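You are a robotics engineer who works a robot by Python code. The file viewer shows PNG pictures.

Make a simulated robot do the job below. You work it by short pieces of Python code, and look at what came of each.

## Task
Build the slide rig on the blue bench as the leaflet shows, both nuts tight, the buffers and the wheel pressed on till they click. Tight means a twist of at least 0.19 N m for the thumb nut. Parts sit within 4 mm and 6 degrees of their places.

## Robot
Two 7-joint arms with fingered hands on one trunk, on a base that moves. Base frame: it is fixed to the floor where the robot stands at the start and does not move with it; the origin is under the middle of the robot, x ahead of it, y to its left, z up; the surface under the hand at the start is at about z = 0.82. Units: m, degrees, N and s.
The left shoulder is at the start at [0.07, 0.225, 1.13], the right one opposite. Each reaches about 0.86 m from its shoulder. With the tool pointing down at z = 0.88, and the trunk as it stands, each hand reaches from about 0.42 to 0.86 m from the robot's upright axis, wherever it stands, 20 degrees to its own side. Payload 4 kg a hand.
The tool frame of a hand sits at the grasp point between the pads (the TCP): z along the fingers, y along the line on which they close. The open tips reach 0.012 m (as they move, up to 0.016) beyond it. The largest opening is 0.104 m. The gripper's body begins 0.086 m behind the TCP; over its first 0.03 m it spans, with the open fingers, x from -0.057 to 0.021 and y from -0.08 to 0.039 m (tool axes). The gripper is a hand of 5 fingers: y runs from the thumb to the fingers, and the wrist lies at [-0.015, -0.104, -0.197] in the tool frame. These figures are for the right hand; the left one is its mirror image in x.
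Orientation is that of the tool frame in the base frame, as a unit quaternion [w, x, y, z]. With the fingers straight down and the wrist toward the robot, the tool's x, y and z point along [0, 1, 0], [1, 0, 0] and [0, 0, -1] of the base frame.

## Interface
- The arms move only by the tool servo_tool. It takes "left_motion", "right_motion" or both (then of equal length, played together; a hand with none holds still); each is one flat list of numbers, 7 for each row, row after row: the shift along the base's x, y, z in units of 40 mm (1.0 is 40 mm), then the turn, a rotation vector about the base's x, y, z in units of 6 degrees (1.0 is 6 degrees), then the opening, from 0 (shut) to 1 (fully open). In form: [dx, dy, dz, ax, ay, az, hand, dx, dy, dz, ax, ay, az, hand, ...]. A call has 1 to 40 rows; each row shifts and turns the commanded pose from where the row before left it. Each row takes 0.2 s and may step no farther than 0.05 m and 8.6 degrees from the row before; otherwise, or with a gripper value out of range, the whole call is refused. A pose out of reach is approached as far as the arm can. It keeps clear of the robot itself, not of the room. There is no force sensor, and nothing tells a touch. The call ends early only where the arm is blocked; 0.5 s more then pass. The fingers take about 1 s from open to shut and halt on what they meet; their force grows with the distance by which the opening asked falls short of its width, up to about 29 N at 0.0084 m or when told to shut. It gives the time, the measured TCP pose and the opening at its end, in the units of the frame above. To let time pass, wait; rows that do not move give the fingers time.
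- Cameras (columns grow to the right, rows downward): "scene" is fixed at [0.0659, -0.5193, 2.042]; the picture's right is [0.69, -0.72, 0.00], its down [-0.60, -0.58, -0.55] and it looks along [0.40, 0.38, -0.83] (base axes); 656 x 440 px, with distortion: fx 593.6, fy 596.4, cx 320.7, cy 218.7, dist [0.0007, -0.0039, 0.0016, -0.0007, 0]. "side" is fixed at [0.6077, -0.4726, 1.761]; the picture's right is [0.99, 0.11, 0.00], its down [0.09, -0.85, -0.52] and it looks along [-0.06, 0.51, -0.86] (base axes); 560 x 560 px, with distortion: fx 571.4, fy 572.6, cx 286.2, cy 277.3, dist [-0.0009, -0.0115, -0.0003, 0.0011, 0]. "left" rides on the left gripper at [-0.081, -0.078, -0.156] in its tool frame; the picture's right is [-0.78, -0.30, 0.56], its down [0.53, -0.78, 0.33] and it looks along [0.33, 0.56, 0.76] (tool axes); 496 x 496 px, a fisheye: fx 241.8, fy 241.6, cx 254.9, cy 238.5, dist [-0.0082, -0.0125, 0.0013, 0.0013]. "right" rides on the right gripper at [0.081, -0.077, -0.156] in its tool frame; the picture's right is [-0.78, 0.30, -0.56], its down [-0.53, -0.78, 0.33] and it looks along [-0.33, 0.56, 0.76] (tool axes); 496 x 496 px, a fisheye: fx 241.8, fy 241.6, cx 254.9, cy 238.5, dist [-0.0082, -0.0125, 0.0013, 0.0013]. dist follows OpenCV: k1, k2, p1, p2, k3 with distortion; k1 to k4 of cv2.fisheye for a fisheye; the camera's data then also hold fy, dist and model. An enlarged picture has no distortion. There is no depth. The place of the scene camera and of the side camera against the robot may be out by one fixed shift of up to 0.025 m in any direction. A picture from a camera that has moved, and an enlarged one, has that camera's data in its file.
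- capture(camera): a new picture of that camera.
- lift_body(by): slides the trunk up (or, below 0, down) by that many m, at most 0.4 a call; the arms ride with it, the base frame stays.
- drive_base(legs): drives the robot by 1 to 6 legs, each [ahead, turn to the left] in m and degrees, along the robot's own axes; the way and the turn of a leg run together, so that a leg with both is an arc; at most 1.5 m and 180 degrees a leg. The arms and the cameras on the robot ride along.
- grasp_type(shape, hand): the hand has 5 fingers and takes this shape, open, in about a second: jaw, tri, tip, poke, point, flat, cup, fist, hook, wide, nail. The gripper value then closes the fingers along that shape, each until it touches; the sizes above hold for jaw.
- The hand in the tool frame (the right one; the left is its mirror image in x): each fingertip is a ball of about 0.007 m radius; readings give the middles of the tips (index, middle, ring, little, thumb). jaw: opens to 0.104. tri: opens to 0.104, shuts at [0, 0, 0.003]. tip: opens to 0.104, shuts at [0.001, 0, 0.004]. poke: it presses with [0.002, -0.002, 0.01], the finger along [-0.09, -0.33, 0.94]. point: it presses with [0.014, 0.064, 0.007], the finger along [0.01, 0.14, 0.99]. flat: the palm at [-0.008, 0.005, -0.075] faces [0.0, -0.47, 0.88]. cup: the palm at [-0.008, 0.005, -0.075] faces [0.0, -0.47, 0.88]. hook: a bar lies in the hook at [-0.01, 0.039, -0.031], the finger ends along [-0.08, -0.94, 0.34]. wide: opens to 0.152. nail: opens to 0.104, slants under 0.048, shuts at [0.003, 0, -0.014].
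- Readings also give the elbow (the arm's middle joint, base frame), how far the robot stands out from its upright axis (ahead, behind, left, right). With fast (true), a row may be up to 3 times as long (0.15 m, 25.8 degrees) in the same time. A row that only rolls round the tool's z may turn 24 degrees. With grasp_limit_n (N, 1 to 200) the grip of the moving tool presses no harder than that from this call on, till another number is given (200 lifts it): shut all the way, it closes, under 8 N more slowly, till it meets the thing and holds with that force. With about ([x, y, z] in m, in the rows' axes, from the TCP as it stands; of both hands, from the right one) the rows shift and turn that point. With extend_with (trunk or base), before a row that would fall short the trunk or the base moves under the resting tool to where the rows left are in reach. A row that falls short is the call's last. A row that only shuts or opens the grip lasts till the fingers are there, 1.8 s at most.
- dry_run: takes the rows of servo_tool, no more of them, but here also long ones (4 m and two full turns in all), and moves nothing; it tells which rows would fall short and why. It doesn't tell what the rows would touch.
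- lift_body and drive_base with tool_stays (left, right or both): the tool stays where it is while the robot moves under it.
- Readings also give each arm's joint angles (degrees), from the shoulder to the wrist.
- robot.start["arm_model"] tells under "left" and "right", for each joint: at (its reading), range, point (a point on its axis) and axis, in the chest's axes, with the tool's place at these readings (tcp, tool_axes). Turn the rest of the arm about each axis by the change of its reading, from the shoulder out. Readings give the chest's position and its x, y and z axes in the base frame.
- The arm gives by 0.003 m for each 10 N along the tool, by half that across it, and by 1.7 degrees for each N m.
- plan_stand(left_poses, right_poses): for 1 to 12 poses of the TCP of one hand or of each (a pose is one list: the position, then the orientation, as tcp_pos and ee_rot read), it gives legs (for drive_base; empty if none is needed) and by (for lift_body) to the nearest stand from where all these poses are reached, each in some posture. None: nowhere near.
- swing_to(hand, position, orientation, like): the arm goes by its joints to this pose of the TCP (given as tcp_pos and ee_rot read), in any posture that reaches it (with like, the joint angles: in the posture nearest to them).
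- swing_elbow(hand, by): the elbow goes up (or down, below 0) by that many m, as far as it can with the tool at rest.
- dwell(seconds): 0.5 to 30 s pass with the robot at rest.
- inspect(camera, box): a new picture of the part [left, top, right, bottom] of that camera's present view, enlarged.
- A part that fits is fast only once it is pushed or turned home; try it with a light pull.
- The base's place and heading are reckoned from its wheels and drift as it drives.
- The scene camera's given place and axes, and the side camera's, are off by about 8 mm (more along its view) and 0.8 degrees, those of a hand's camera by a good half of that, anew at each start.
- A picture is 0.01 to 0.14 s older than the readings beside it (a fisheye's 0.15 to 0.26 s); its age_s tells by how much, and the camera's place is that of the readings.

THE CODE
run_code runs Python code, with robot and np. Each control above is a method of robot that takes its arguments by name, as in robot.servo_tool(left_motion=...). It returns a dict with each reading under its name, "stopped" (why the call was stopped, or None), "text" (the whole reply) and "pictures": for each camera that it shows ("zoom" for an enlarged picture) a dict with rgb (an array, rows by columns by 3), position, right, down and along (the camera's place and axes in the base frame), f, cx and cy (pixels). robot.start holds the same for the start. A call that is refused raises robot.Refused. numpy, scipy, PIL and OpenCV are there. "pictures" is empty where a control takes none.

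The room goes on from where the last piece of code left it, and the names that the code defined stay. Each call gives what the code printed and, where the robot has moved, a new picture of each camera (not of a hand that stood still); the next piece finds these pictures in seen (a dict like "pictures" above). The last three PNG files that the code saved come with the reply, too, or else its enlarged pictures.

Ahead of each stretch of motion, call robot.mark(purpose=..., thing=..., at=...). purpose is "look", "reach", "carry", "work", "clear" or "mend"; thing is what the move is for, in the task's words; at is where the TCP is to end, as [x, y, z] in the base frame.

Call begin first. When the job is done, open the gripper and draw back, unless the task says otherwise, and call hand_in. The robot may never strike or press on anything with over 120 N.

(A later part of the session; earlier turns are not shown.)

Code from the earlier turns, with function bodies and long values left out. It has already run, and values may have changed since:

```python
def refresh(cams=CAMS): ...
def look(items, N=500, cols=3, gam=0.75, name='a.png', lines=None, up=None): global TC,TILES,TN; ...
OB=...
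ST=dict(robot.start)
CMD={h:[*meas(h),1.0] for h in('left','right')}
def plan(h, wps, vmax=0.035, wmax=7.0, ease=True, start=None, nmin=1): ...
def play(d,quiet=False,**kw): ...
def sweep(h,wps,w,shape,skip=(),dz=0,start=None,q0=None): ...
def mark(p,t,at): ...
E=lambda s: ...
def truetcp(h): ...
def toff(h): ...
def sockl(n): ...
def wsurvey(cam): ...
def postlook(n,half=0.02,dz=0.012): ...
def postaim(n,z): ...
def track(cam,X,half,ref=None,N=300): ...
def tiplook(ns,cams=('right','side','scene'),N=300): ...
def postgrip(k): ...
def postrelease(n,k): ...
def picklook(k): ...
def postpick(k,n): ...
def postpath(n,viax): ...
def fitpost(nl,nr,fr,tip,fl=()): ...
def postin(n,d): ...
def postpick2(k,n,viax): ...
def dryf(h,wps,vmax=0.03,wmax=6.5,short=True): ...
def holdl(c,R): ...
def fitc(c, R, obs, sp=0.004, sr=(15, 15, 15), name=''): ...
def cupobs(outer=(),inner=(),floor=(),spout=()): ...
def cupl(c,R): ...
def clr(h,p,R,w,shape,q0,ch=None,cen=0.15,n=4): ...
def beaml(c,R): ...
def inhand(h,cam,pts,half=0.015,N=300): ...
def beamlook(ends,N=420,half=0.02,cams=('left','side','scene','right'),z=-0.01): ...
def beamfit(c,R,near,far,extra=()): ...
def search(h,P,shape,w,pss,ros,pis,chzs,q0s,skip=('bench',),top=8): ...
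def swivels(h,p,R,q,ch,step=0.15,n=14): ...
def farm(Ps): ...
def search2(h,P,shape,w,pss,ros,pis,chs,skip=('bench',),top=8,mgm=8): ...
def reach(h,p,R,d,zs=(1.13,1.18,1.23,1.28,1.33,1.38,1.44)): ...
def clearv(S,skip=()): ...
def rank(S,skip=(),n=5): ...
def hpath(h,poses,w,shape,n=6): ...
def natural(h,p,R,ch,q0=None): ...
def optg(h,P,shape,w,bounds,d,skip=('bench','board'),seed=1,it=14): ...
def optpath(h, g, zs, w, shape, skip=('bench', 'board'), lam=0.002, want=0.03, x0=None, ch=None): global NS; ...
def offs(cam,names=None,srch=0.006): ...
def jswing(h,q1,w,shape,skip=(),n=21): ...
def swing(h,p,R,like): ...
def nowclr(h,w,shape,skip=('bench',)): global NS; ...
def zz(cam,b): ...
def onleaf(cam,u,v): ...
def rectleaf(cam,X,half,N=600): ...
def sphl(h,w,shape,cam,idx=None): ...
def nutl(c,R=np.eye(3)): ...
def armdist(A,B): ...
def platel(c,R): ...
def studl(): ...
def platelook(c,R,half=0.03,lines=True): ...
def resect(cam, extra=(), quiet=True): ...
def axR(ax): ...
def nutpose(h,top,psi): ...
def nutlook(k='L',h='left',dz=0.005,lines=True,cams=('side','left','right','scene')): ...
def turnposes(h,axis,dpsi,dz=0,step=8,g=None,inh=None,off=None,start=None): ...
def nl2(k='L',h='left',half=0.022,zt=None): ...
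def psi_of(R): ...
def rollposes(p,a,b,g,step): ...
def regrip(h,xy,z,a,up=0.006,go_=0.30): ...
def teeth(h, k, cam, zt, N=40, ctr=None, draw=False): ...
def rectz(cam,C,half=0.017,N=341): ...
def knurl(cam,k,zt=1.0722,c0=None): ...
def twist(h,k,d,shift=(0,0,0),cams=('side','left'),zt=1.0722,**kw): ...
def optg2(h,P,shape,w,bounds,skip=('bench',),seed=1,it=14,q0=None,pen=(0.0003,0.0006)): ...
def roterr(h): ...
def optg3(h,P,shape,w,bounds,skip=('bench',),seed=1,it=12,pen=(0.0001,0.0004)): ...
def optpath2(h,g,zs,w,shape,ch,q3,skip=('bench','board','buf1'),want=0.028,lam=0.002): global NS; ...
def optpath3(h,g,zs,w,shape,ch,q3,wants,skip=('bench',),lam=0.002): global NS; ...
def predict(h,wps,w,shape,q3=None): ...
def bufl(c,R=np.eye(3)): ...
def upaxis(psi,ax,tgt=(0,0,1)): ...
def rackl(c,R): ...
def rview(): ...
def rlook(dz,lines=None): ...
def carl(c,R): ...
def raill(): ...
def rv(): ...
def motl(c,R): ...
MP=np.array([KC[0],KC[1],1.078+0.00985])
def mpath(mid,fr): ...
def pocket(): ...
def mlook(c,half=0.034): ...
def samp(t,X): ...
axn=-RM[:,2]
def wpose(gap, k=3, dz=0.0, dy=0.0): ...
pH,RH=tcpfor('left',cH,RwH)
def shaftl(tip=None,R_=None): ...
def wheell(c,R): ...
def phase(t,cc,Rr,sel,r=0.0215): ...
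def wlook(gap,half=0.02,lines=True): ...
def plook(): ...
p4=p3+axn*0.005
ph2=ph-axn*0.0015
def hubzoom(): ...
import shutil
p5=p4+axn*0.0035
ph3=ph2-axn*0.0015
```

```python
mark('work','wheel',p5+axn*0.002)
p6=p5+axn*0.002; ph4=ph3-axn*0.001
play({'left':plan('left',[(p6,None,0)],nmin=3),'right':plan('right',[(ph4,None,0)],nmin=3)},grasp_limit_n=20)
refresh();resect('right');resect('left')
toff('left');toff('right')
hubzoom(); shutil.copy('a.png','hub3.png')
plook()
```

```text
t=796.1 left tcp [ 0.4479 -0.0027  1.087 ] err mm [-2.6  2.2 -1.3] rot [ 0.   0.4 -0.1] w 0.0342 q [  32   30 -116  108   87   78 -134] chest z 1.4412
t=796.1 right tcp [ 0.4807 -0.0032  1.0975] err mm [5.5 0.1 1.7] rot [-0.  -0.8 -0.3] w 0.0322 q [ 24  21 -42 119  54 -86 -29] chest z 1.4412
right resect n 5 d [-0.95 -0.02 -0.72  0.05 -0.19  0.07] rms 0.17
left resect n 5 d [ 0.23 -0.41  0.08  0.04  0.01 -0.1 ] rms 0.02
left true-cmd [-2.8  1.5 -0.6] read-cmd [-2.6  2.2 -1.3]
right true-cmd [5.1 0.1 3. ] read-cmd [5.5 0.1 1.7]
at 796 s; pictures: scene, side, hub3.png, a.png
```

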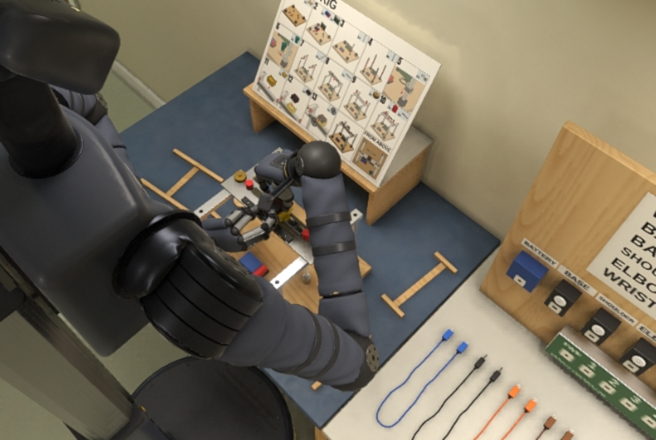

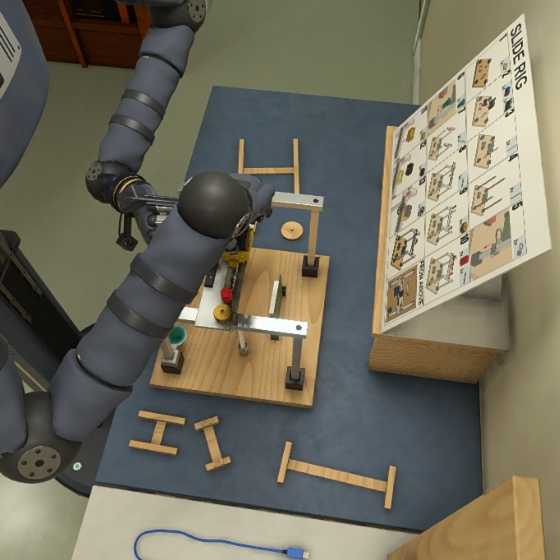

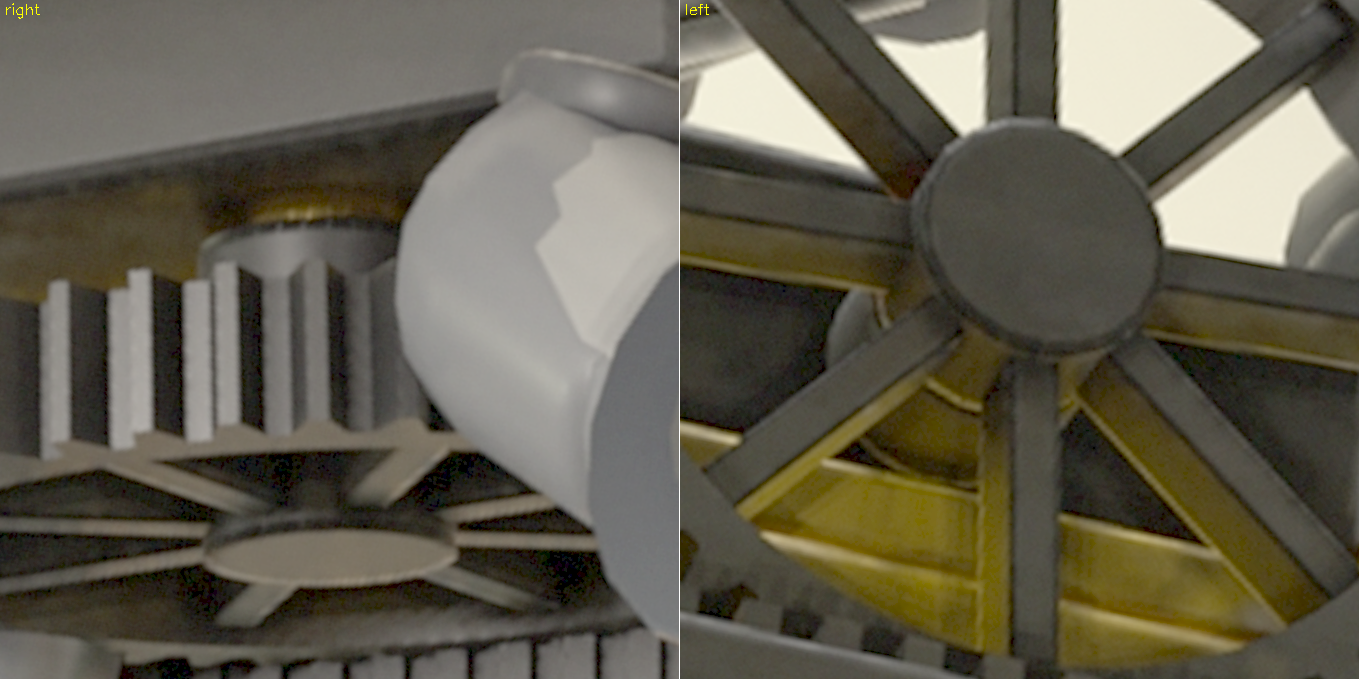

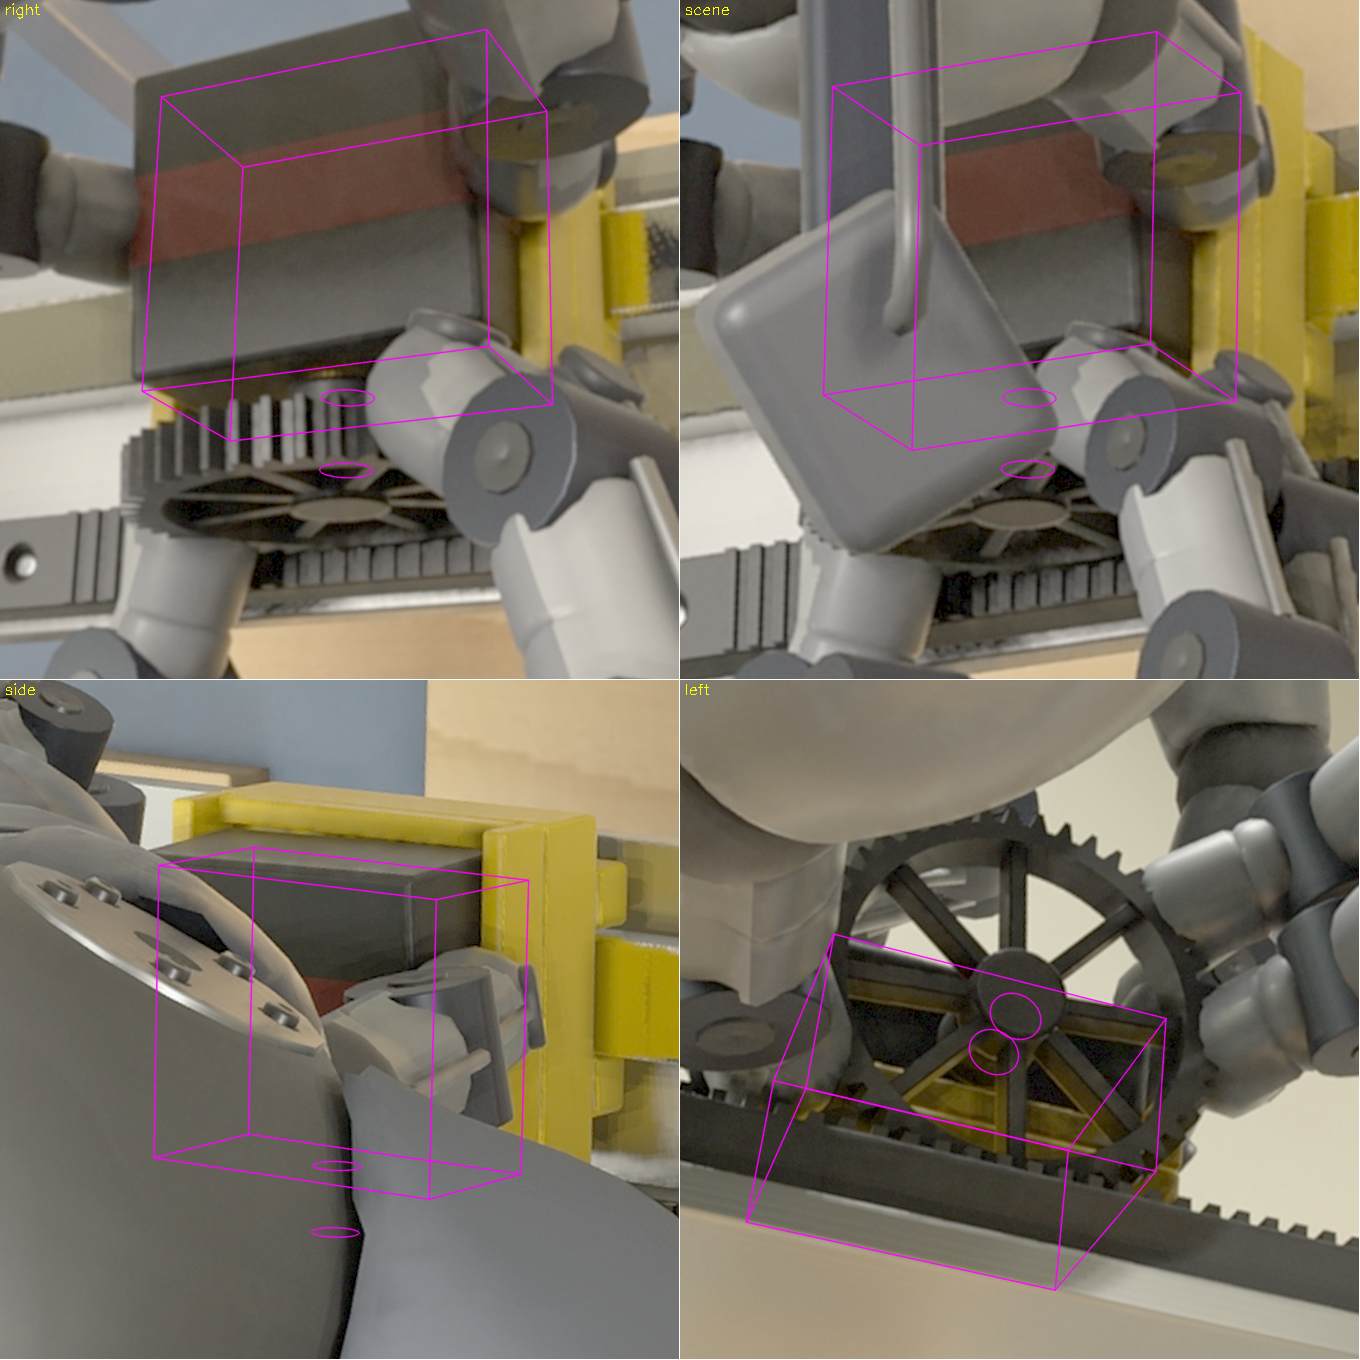

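```python
p7=p6-axn*0.0062; ph5=ph2+np.array([0,-0.0003,-0.0005])
mark('work','wheel',p7-axn*0.005)
play({'left':plan('left',[(p7,None,0)],nmin=4),'right':plan('right',[(ph5,None,0)],nmin=4)},grasp_limit_n=20)
refresh();resect('right');resect('left')
toff('left');toff('right')
hubzoom(); shutil.copy('a.png','hub4.png')
plook()
```

```text
t=797.3 left tcp [ 0.4453 -0.0043  1.0877] err mm [ 1.   0.4 -0.6] rot [-0.2  0.1  0. ] w 0.0337 q [  31   30 -116  108   87   78 -134] chest z 1.4412
t=797.3 right tcp [ 0.4815 -0.0034  1.0995] err mm [3.8 0.3 4.2] rot [-0.  -0.6  0.1] w 0.0328 q [ 24  21 -42 119  55 -87 -29] chest z 1.4412
right resect n 5 d [-0.31 -0.07 -1.48  0.05 -0.1  -0.03] rms 1.57
left resect n 5 d [ 0.08 -0.49 -1.39 -0.03  0.07  0.01] rms 0.03
left true-cmd [0.8 1.7 0.3] read-cmd [ 1.   0.4 -0.6]
right true-cmd [ 2.1 -0.5  4. ] read-cmd [3.8 0.3 4.2]
at 797 s; pictures: scene, side, hub4.png, a.png
```

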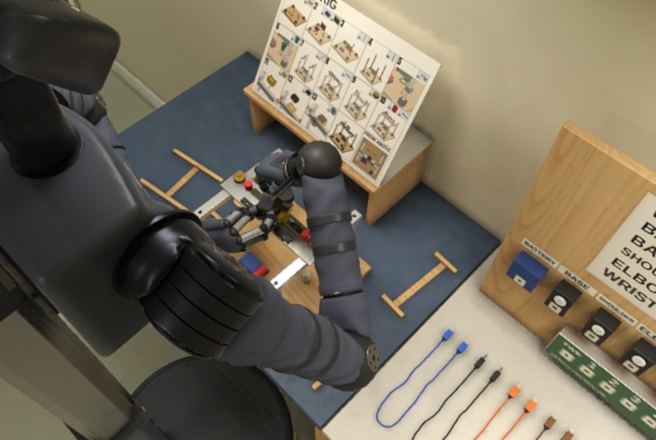

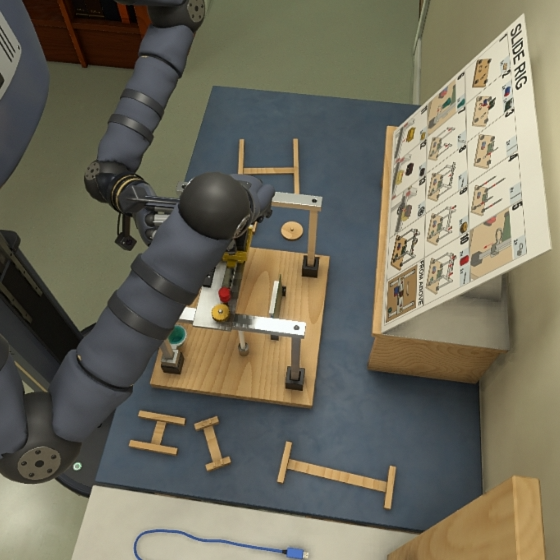

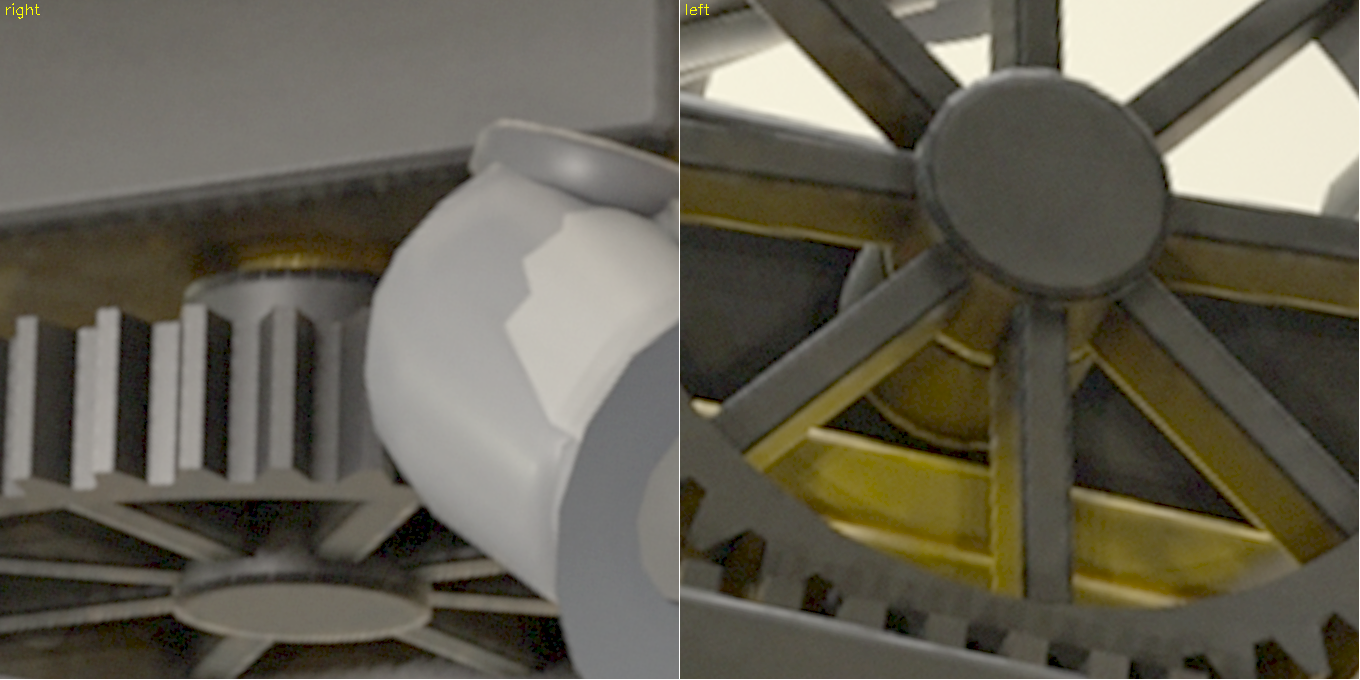

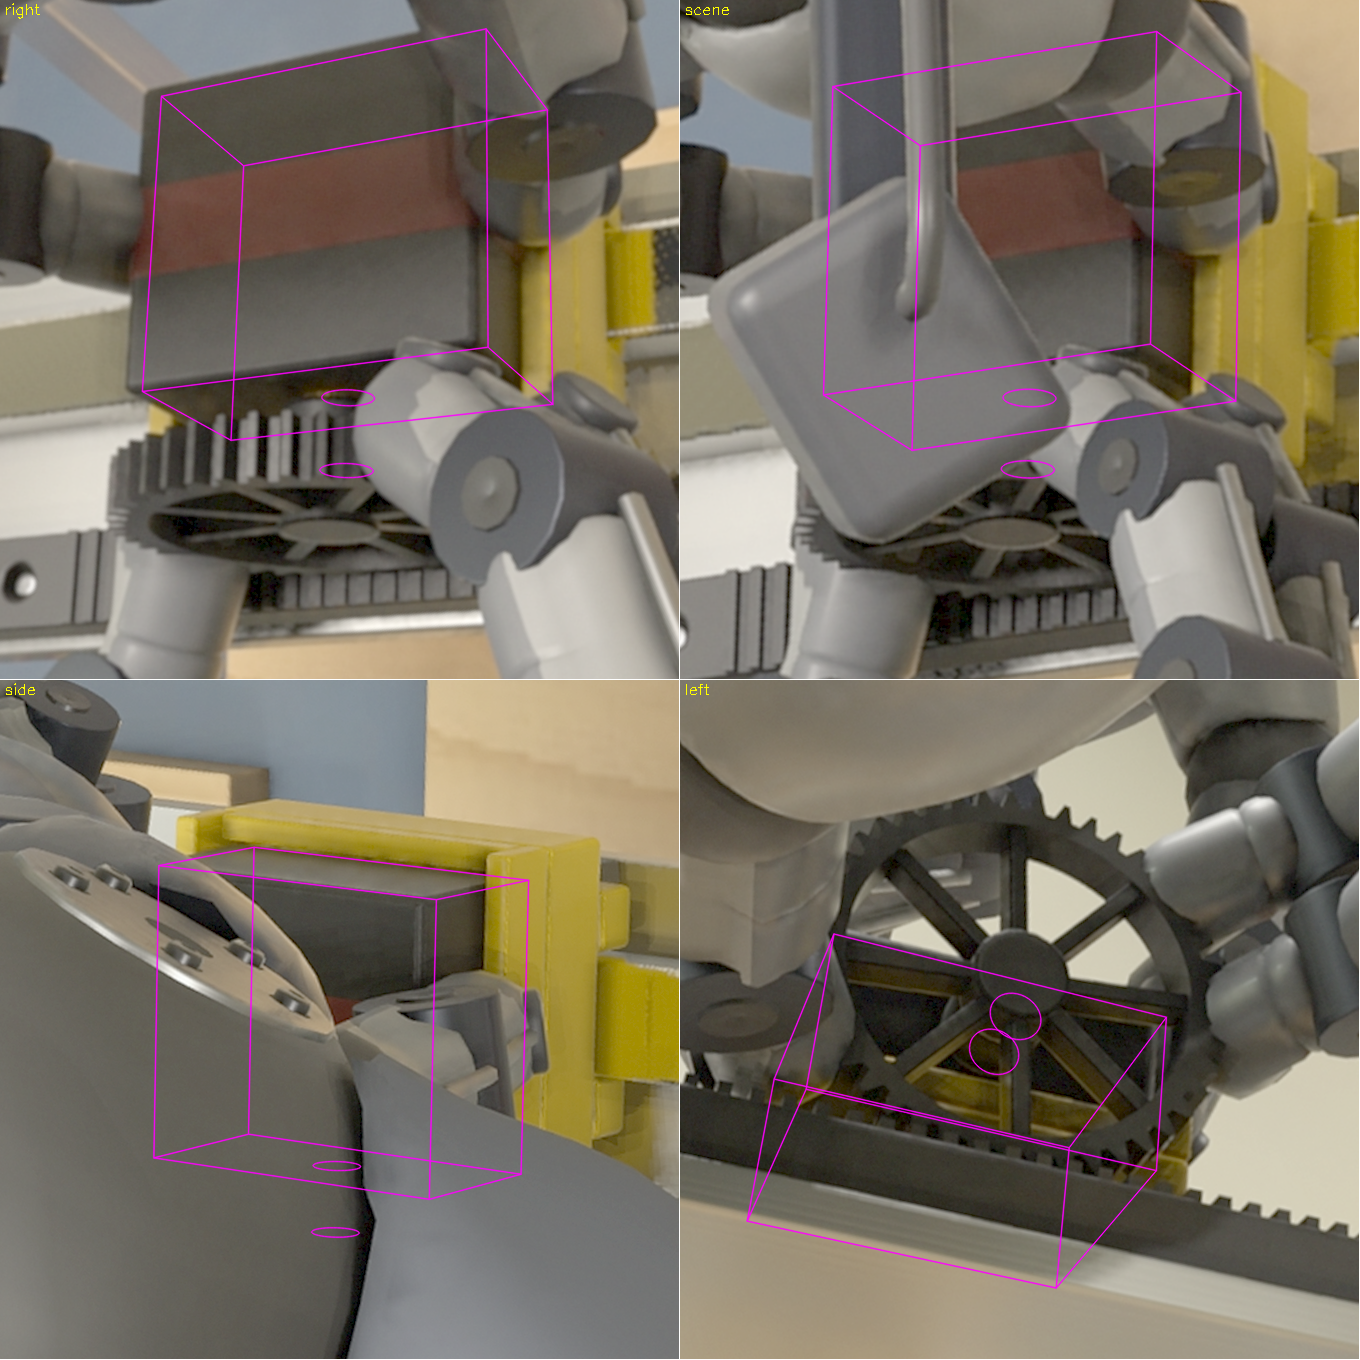

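```python
p8=p7-axn*0.0055
mark('work','wheel',p8)
play({'left':[(p7,RH,0)]*2+plan('left',[(p8,None,0)],nmin=5)},grasp_limit_n=2)
refresh();resect('right');resect('left')
toff('left');toff('right')
hubzoom(); shutil.copy('a.png','hub5.png')
plook()
```

```text
t=799.1 left tcp [ 0.4412 -0.0031  1.0879] err mm [ 2.4  1.5 -0.4] rot [-0.1  0.1  0.1] w 0.0376 q [  31   30 -116  109   86   78 -135] chest z 1.4412
right resect n 4 d [-1.09  0.19 -0.59  0.01 -0.08 -0.02] rms 0.02
left resect n 5 d [-0.01  0.18  0.09 -0.04 -0.02 -0.02] rms 0.01
left true-cmd [2.3 1.3 0.3] read-cmd [ 2.4  1.5 -0.4]
right true-cmd [0.7 0.7 2.2] read-cmd [2.6 1.4 1.6]
at 799 s; pictures: scene, left, side, hub5.png, a.png
```

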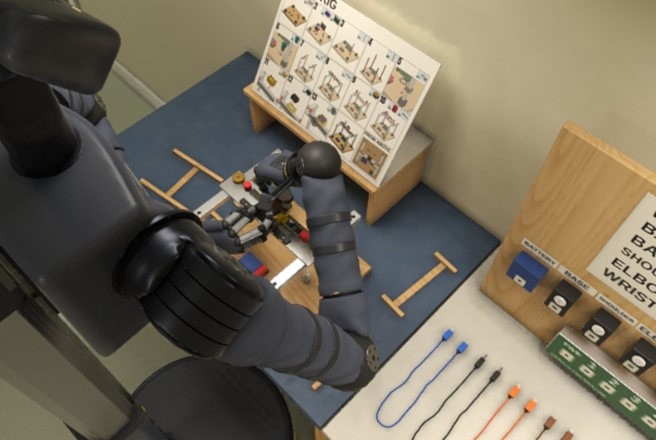

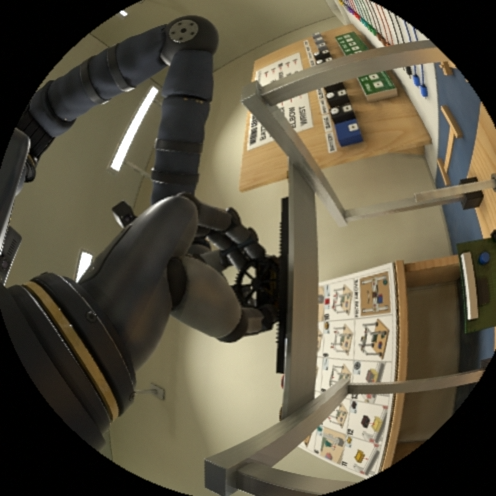

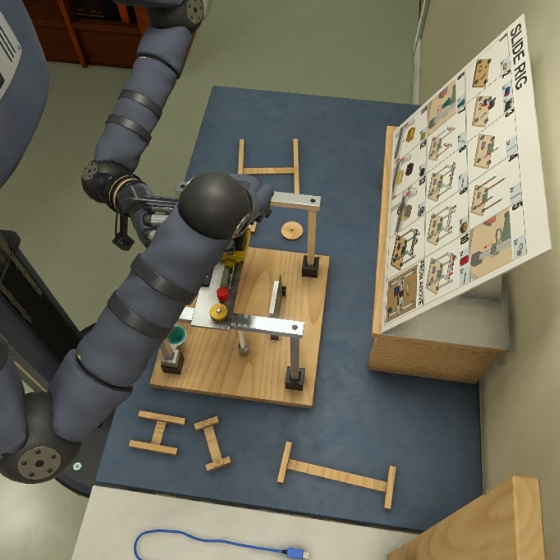

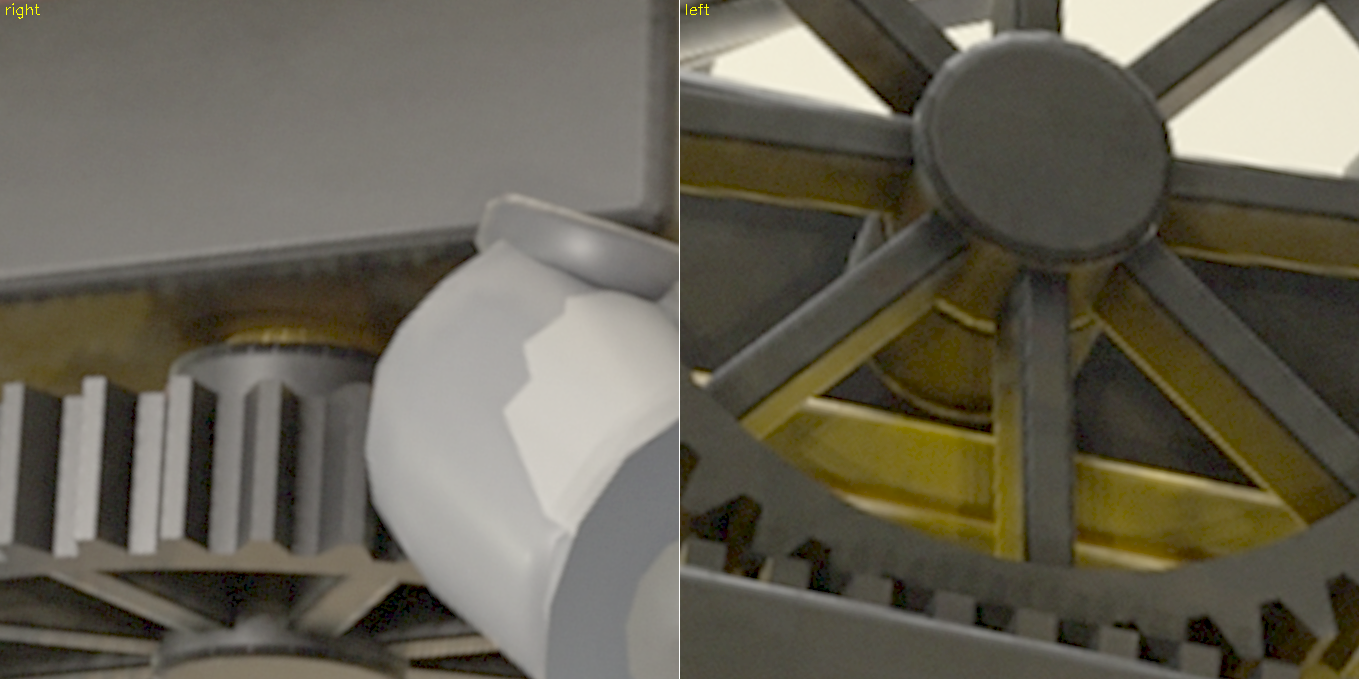

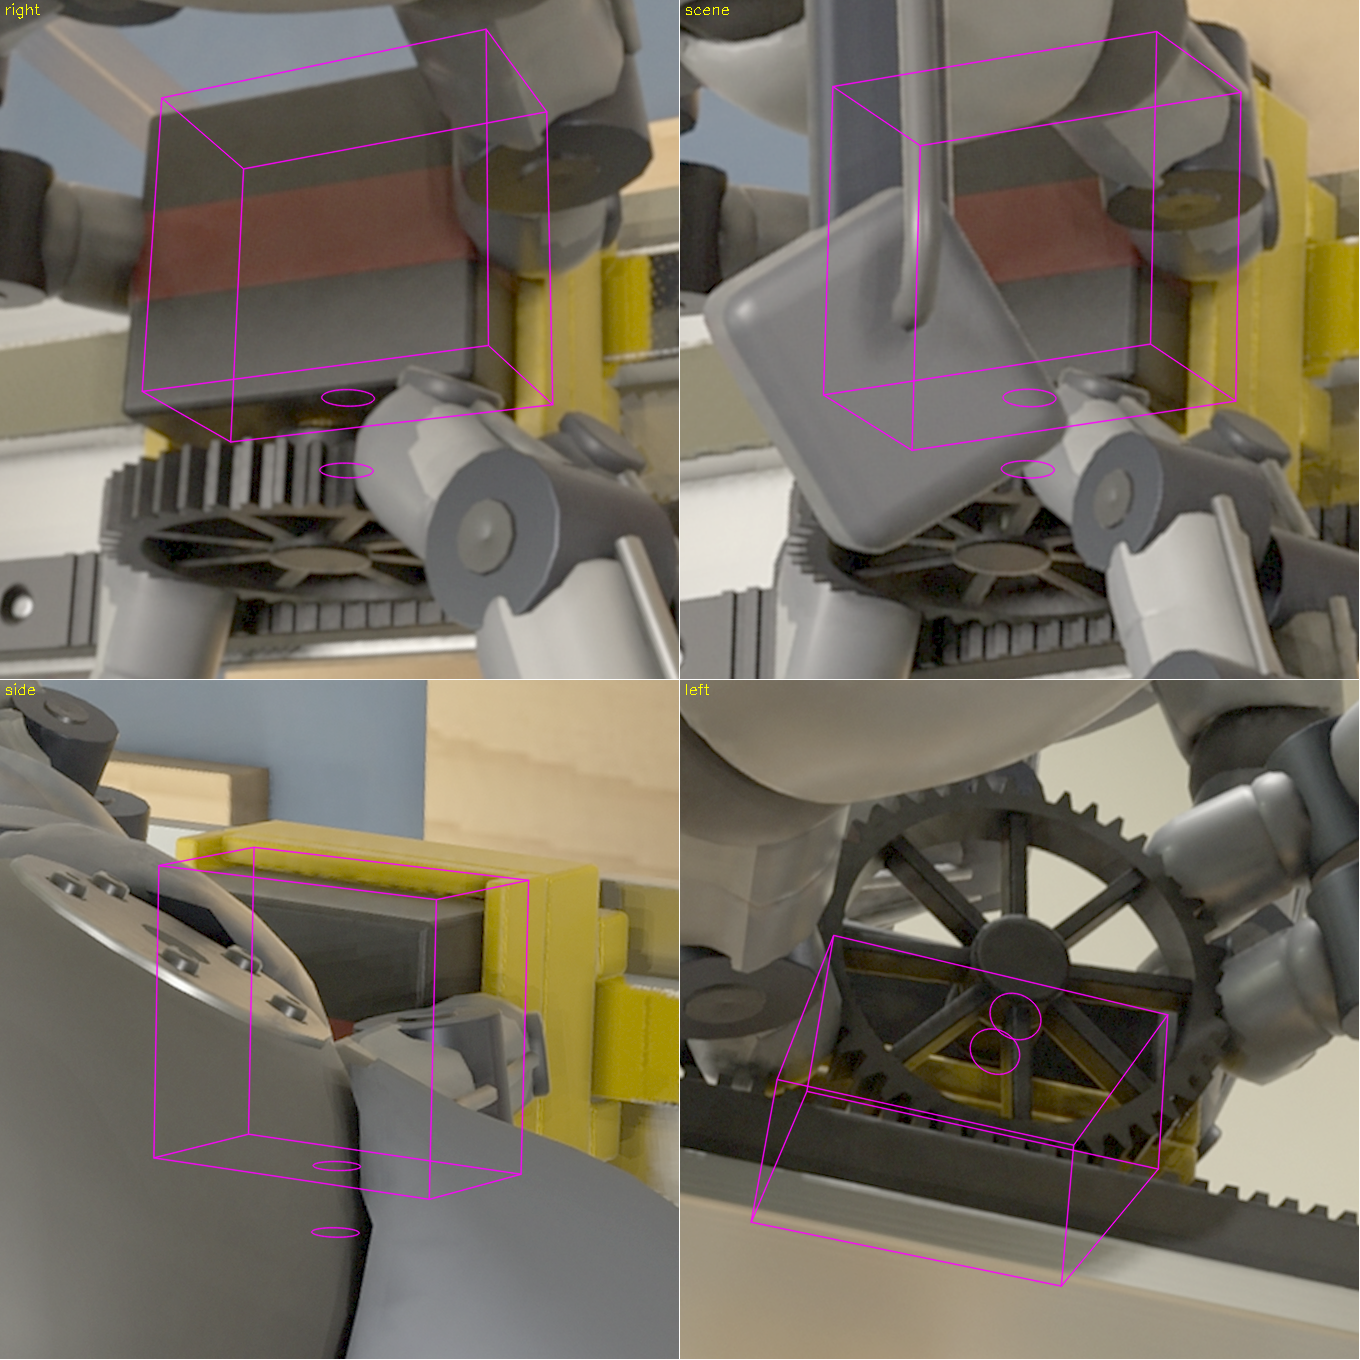

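```python
ph6=ph5+axn*0.003
mark('work','wheel',ph6)
play({'right':plan('right',[(ph6,None,0)],nmin=4)})
refresh();resect('right');resect('left')
toff('left');toff('right')
hubzoom(); shutil.copy('a.png','hub6.png')
plook()
```

```text
t=800.2 right tcp [ 0.4818 -0.0034  1.0975] err mm [1.1 0.4 2.2] rot [-0.1 -0.3  0.1] w 0.0327 q [ 24  21 -42 118  55 -87 -29] chest z 1.4412
right resect n 4 d [-1.73  0.17 -0.58  0.02 -0.03  0.07] rms 0.03
left resect n 5 d [-0.41 -0.27 -1.25 -0.03 -0.    0.05] rms 0.03
left true-cmd [3.4 1.1 0.3] read-cmd [ 4.5  1.9 -0.2]
right true-cmd [-0.3  0.3  2.3] read-cmd [1.1 0.4 2.2]
at 800 s; pictures: scene, side, hub6.png, a.png
```

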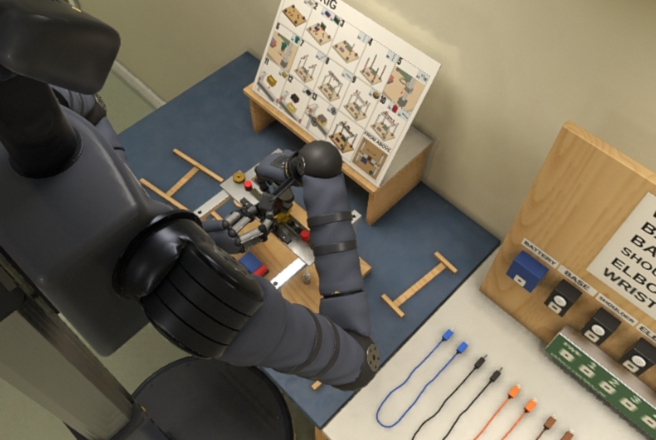

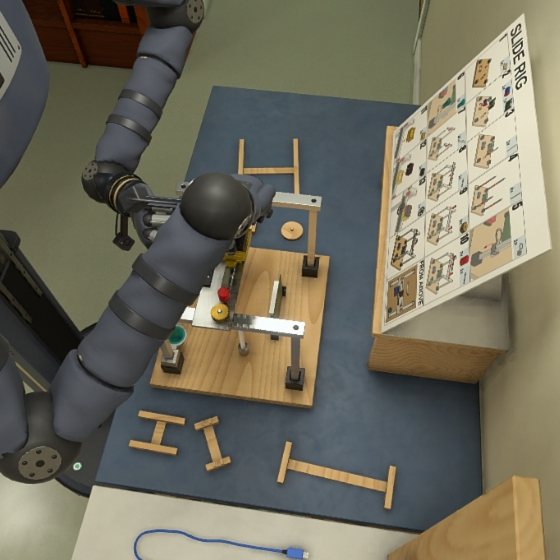

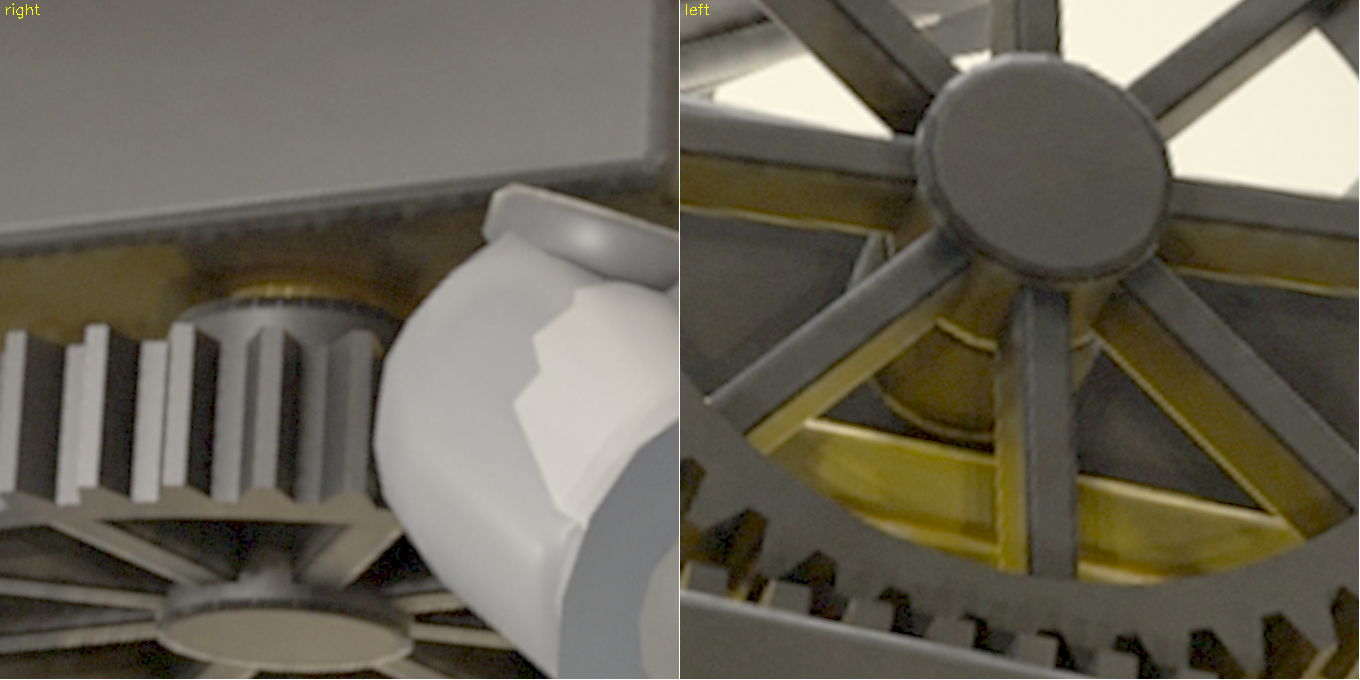

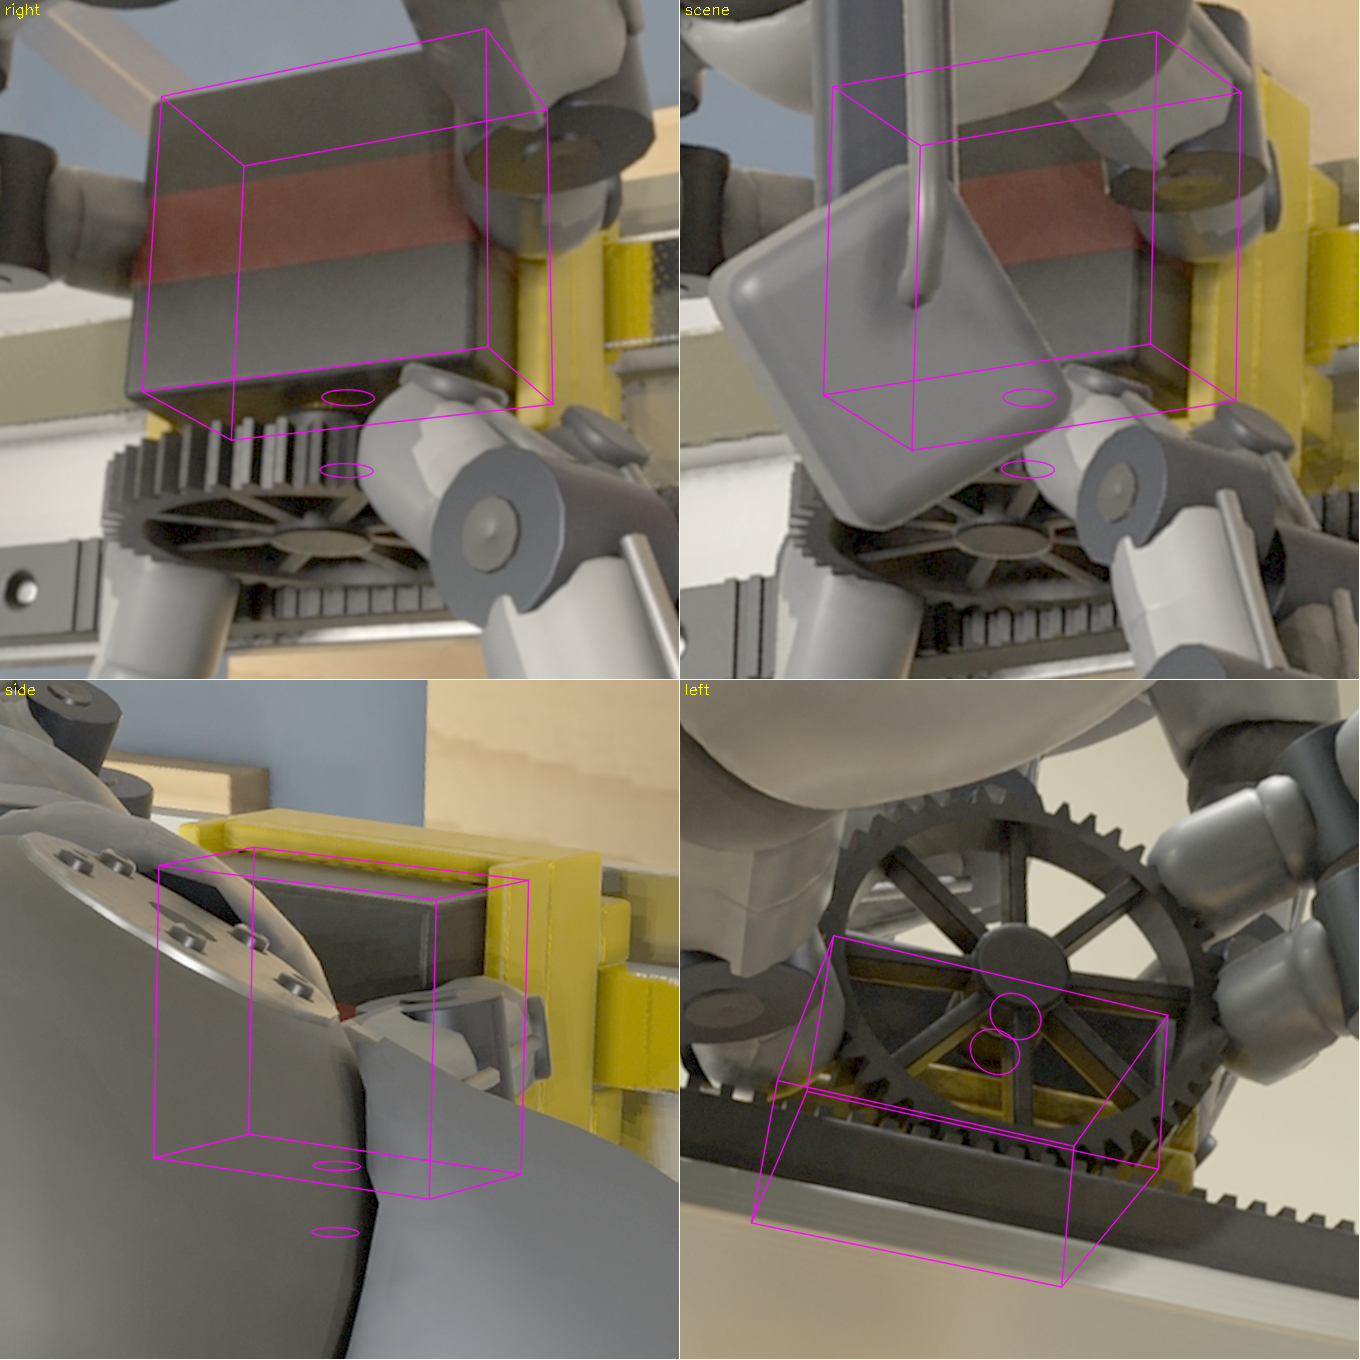

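```python
OB.pop('lhand',None)
print(OB['wheel'])
sk=('wheel','motor','carr')
nowclr('left',0.056,'tri',skip=('bench','wheel'))
pa=p8-axn*0.035+np.array([0,0,0.003])
for pb,Rb in [(np.array([0.385,0.03,1.13]),RH),(np.array([0.38,0.06,1.17]),RH),(np.array([0.39,0.10,1.19]),RH),(np.array([0.39,0.0,1.15]),RH)]:
    wps=[(pa,RH,0.56),(pb,Rb,0.8)]
    print(pb); sweep('left',wps,0.07,'tri',skip=('bench','wheel','rack','carr','top')); dryf('left',wps)
print(ST['stands out'],ST['chest position'])
```

```text
(array([ 0.4427, -0.0043,  1.0886]), array([0.023, 0.023, 0.004]), array([[-0.0256,  0.    , -0.9997],
       [-0.9997, -0.    ,  0.0256],
       [ 0.    ,  1.    ,  0.    ]]))
hand [(-1, 'rack', 12), (6, 'carr', 12), (8, 'top', 12), (11, 'motor', 4)] forearm [(65, 'beamL', 1), (70, 'psNL', 1)] elbow [0.3247, 0.3756, 1.1843]
[0.385 0.03  1.13 ]
sweep left clear (0.0441, 'motor', 12, 0) margin 23 err 0.0 q [  -4.   43.  -84.  121.   63.   56. -134.]
5 every row is in reach
[0.38 0.06 1.17]
sweep left clear (0.0421, 'motor', 12, 0) margin 14 err 0.0 q [ -15.   49.  -72.  130.   59.   49. -132.]
7 every row is in reach
[0.39 0.1  1.19]
sweep left clear (0.044, 'motor', 12, 0) margin 9 err 0.0 q [ -16.   58.  -69.  135.   59.   51. -127.]
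8 every row is in reach
[0.39 0.   1.15]
sweep left clear (0.0386, 'motor', 12, 0) margin 21 err 0.0 q [ -11.   37.  -75.  123.   62.   46. -137.]
5 every row is in reach
[0.433, 0.27, 0.45, 0.405] [0.1124, -0.0002, 1.4412]
at 800 s; pictures: scene, side
```

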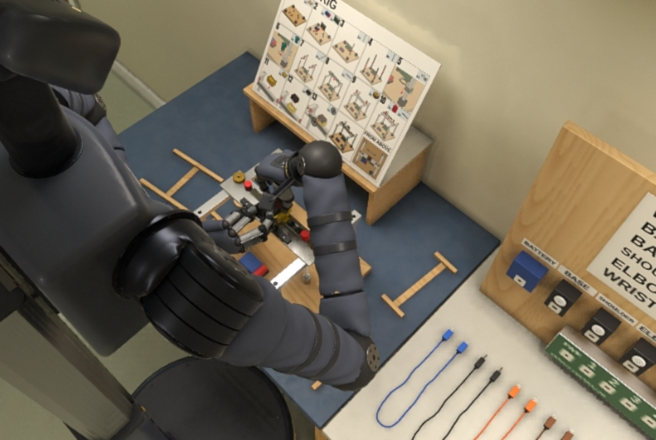

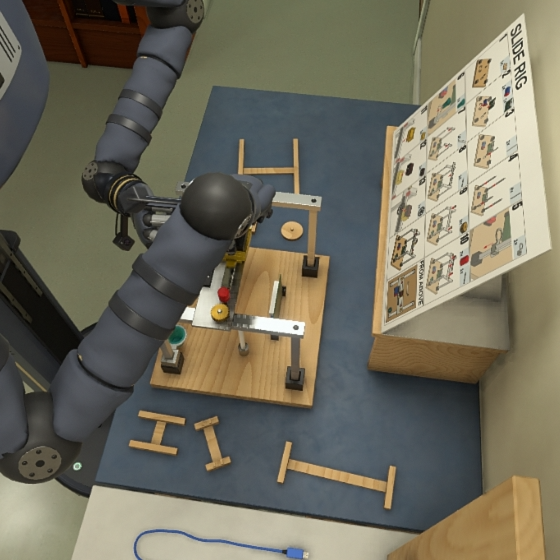

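```python
pb=np.array([0.385,0.085,1.18])
pa=p8-axn*0.035+np.array([0,0,0.004])
mark('clear','wheel',pb)
p9=p8+np.array([0.001,0,0.0008])
seq=[(p9,RH,0.48)]+plan('left',[(p9-axn*0.016+[0,0,0.001],RH,0.48)],vmax=0.008,ease=False,start=(p9,RH,0.48))
seq+=plan('left',[(pa,RH,0.55),(pb,RH,0.9)],vmax=0.022,start=seq[-1])
play({'left':[(p8,RH,0.48)]+seq},grasp_limit_n=20)
refresh();resect('right')
toff('right')
plook()
```

```text
t=804.0 left tcp [0.3882 0.086  1.1809] err mm [3.2 1.  0.9] rot [-0.1  0.1  0.1] w 0.0942 q [  33   51 -124  133   76   78 -141] chest z 1.4419
right resect n 6 d [-1.14 -0.23 -0.54 -0.01 -0.06  0.04] rms 0.26
right true-cmd [0.6 0.9 2.4] read-cmd [1.6 1.4 1.8]
at 804 s; pictures: scene, left, side, a.png
```

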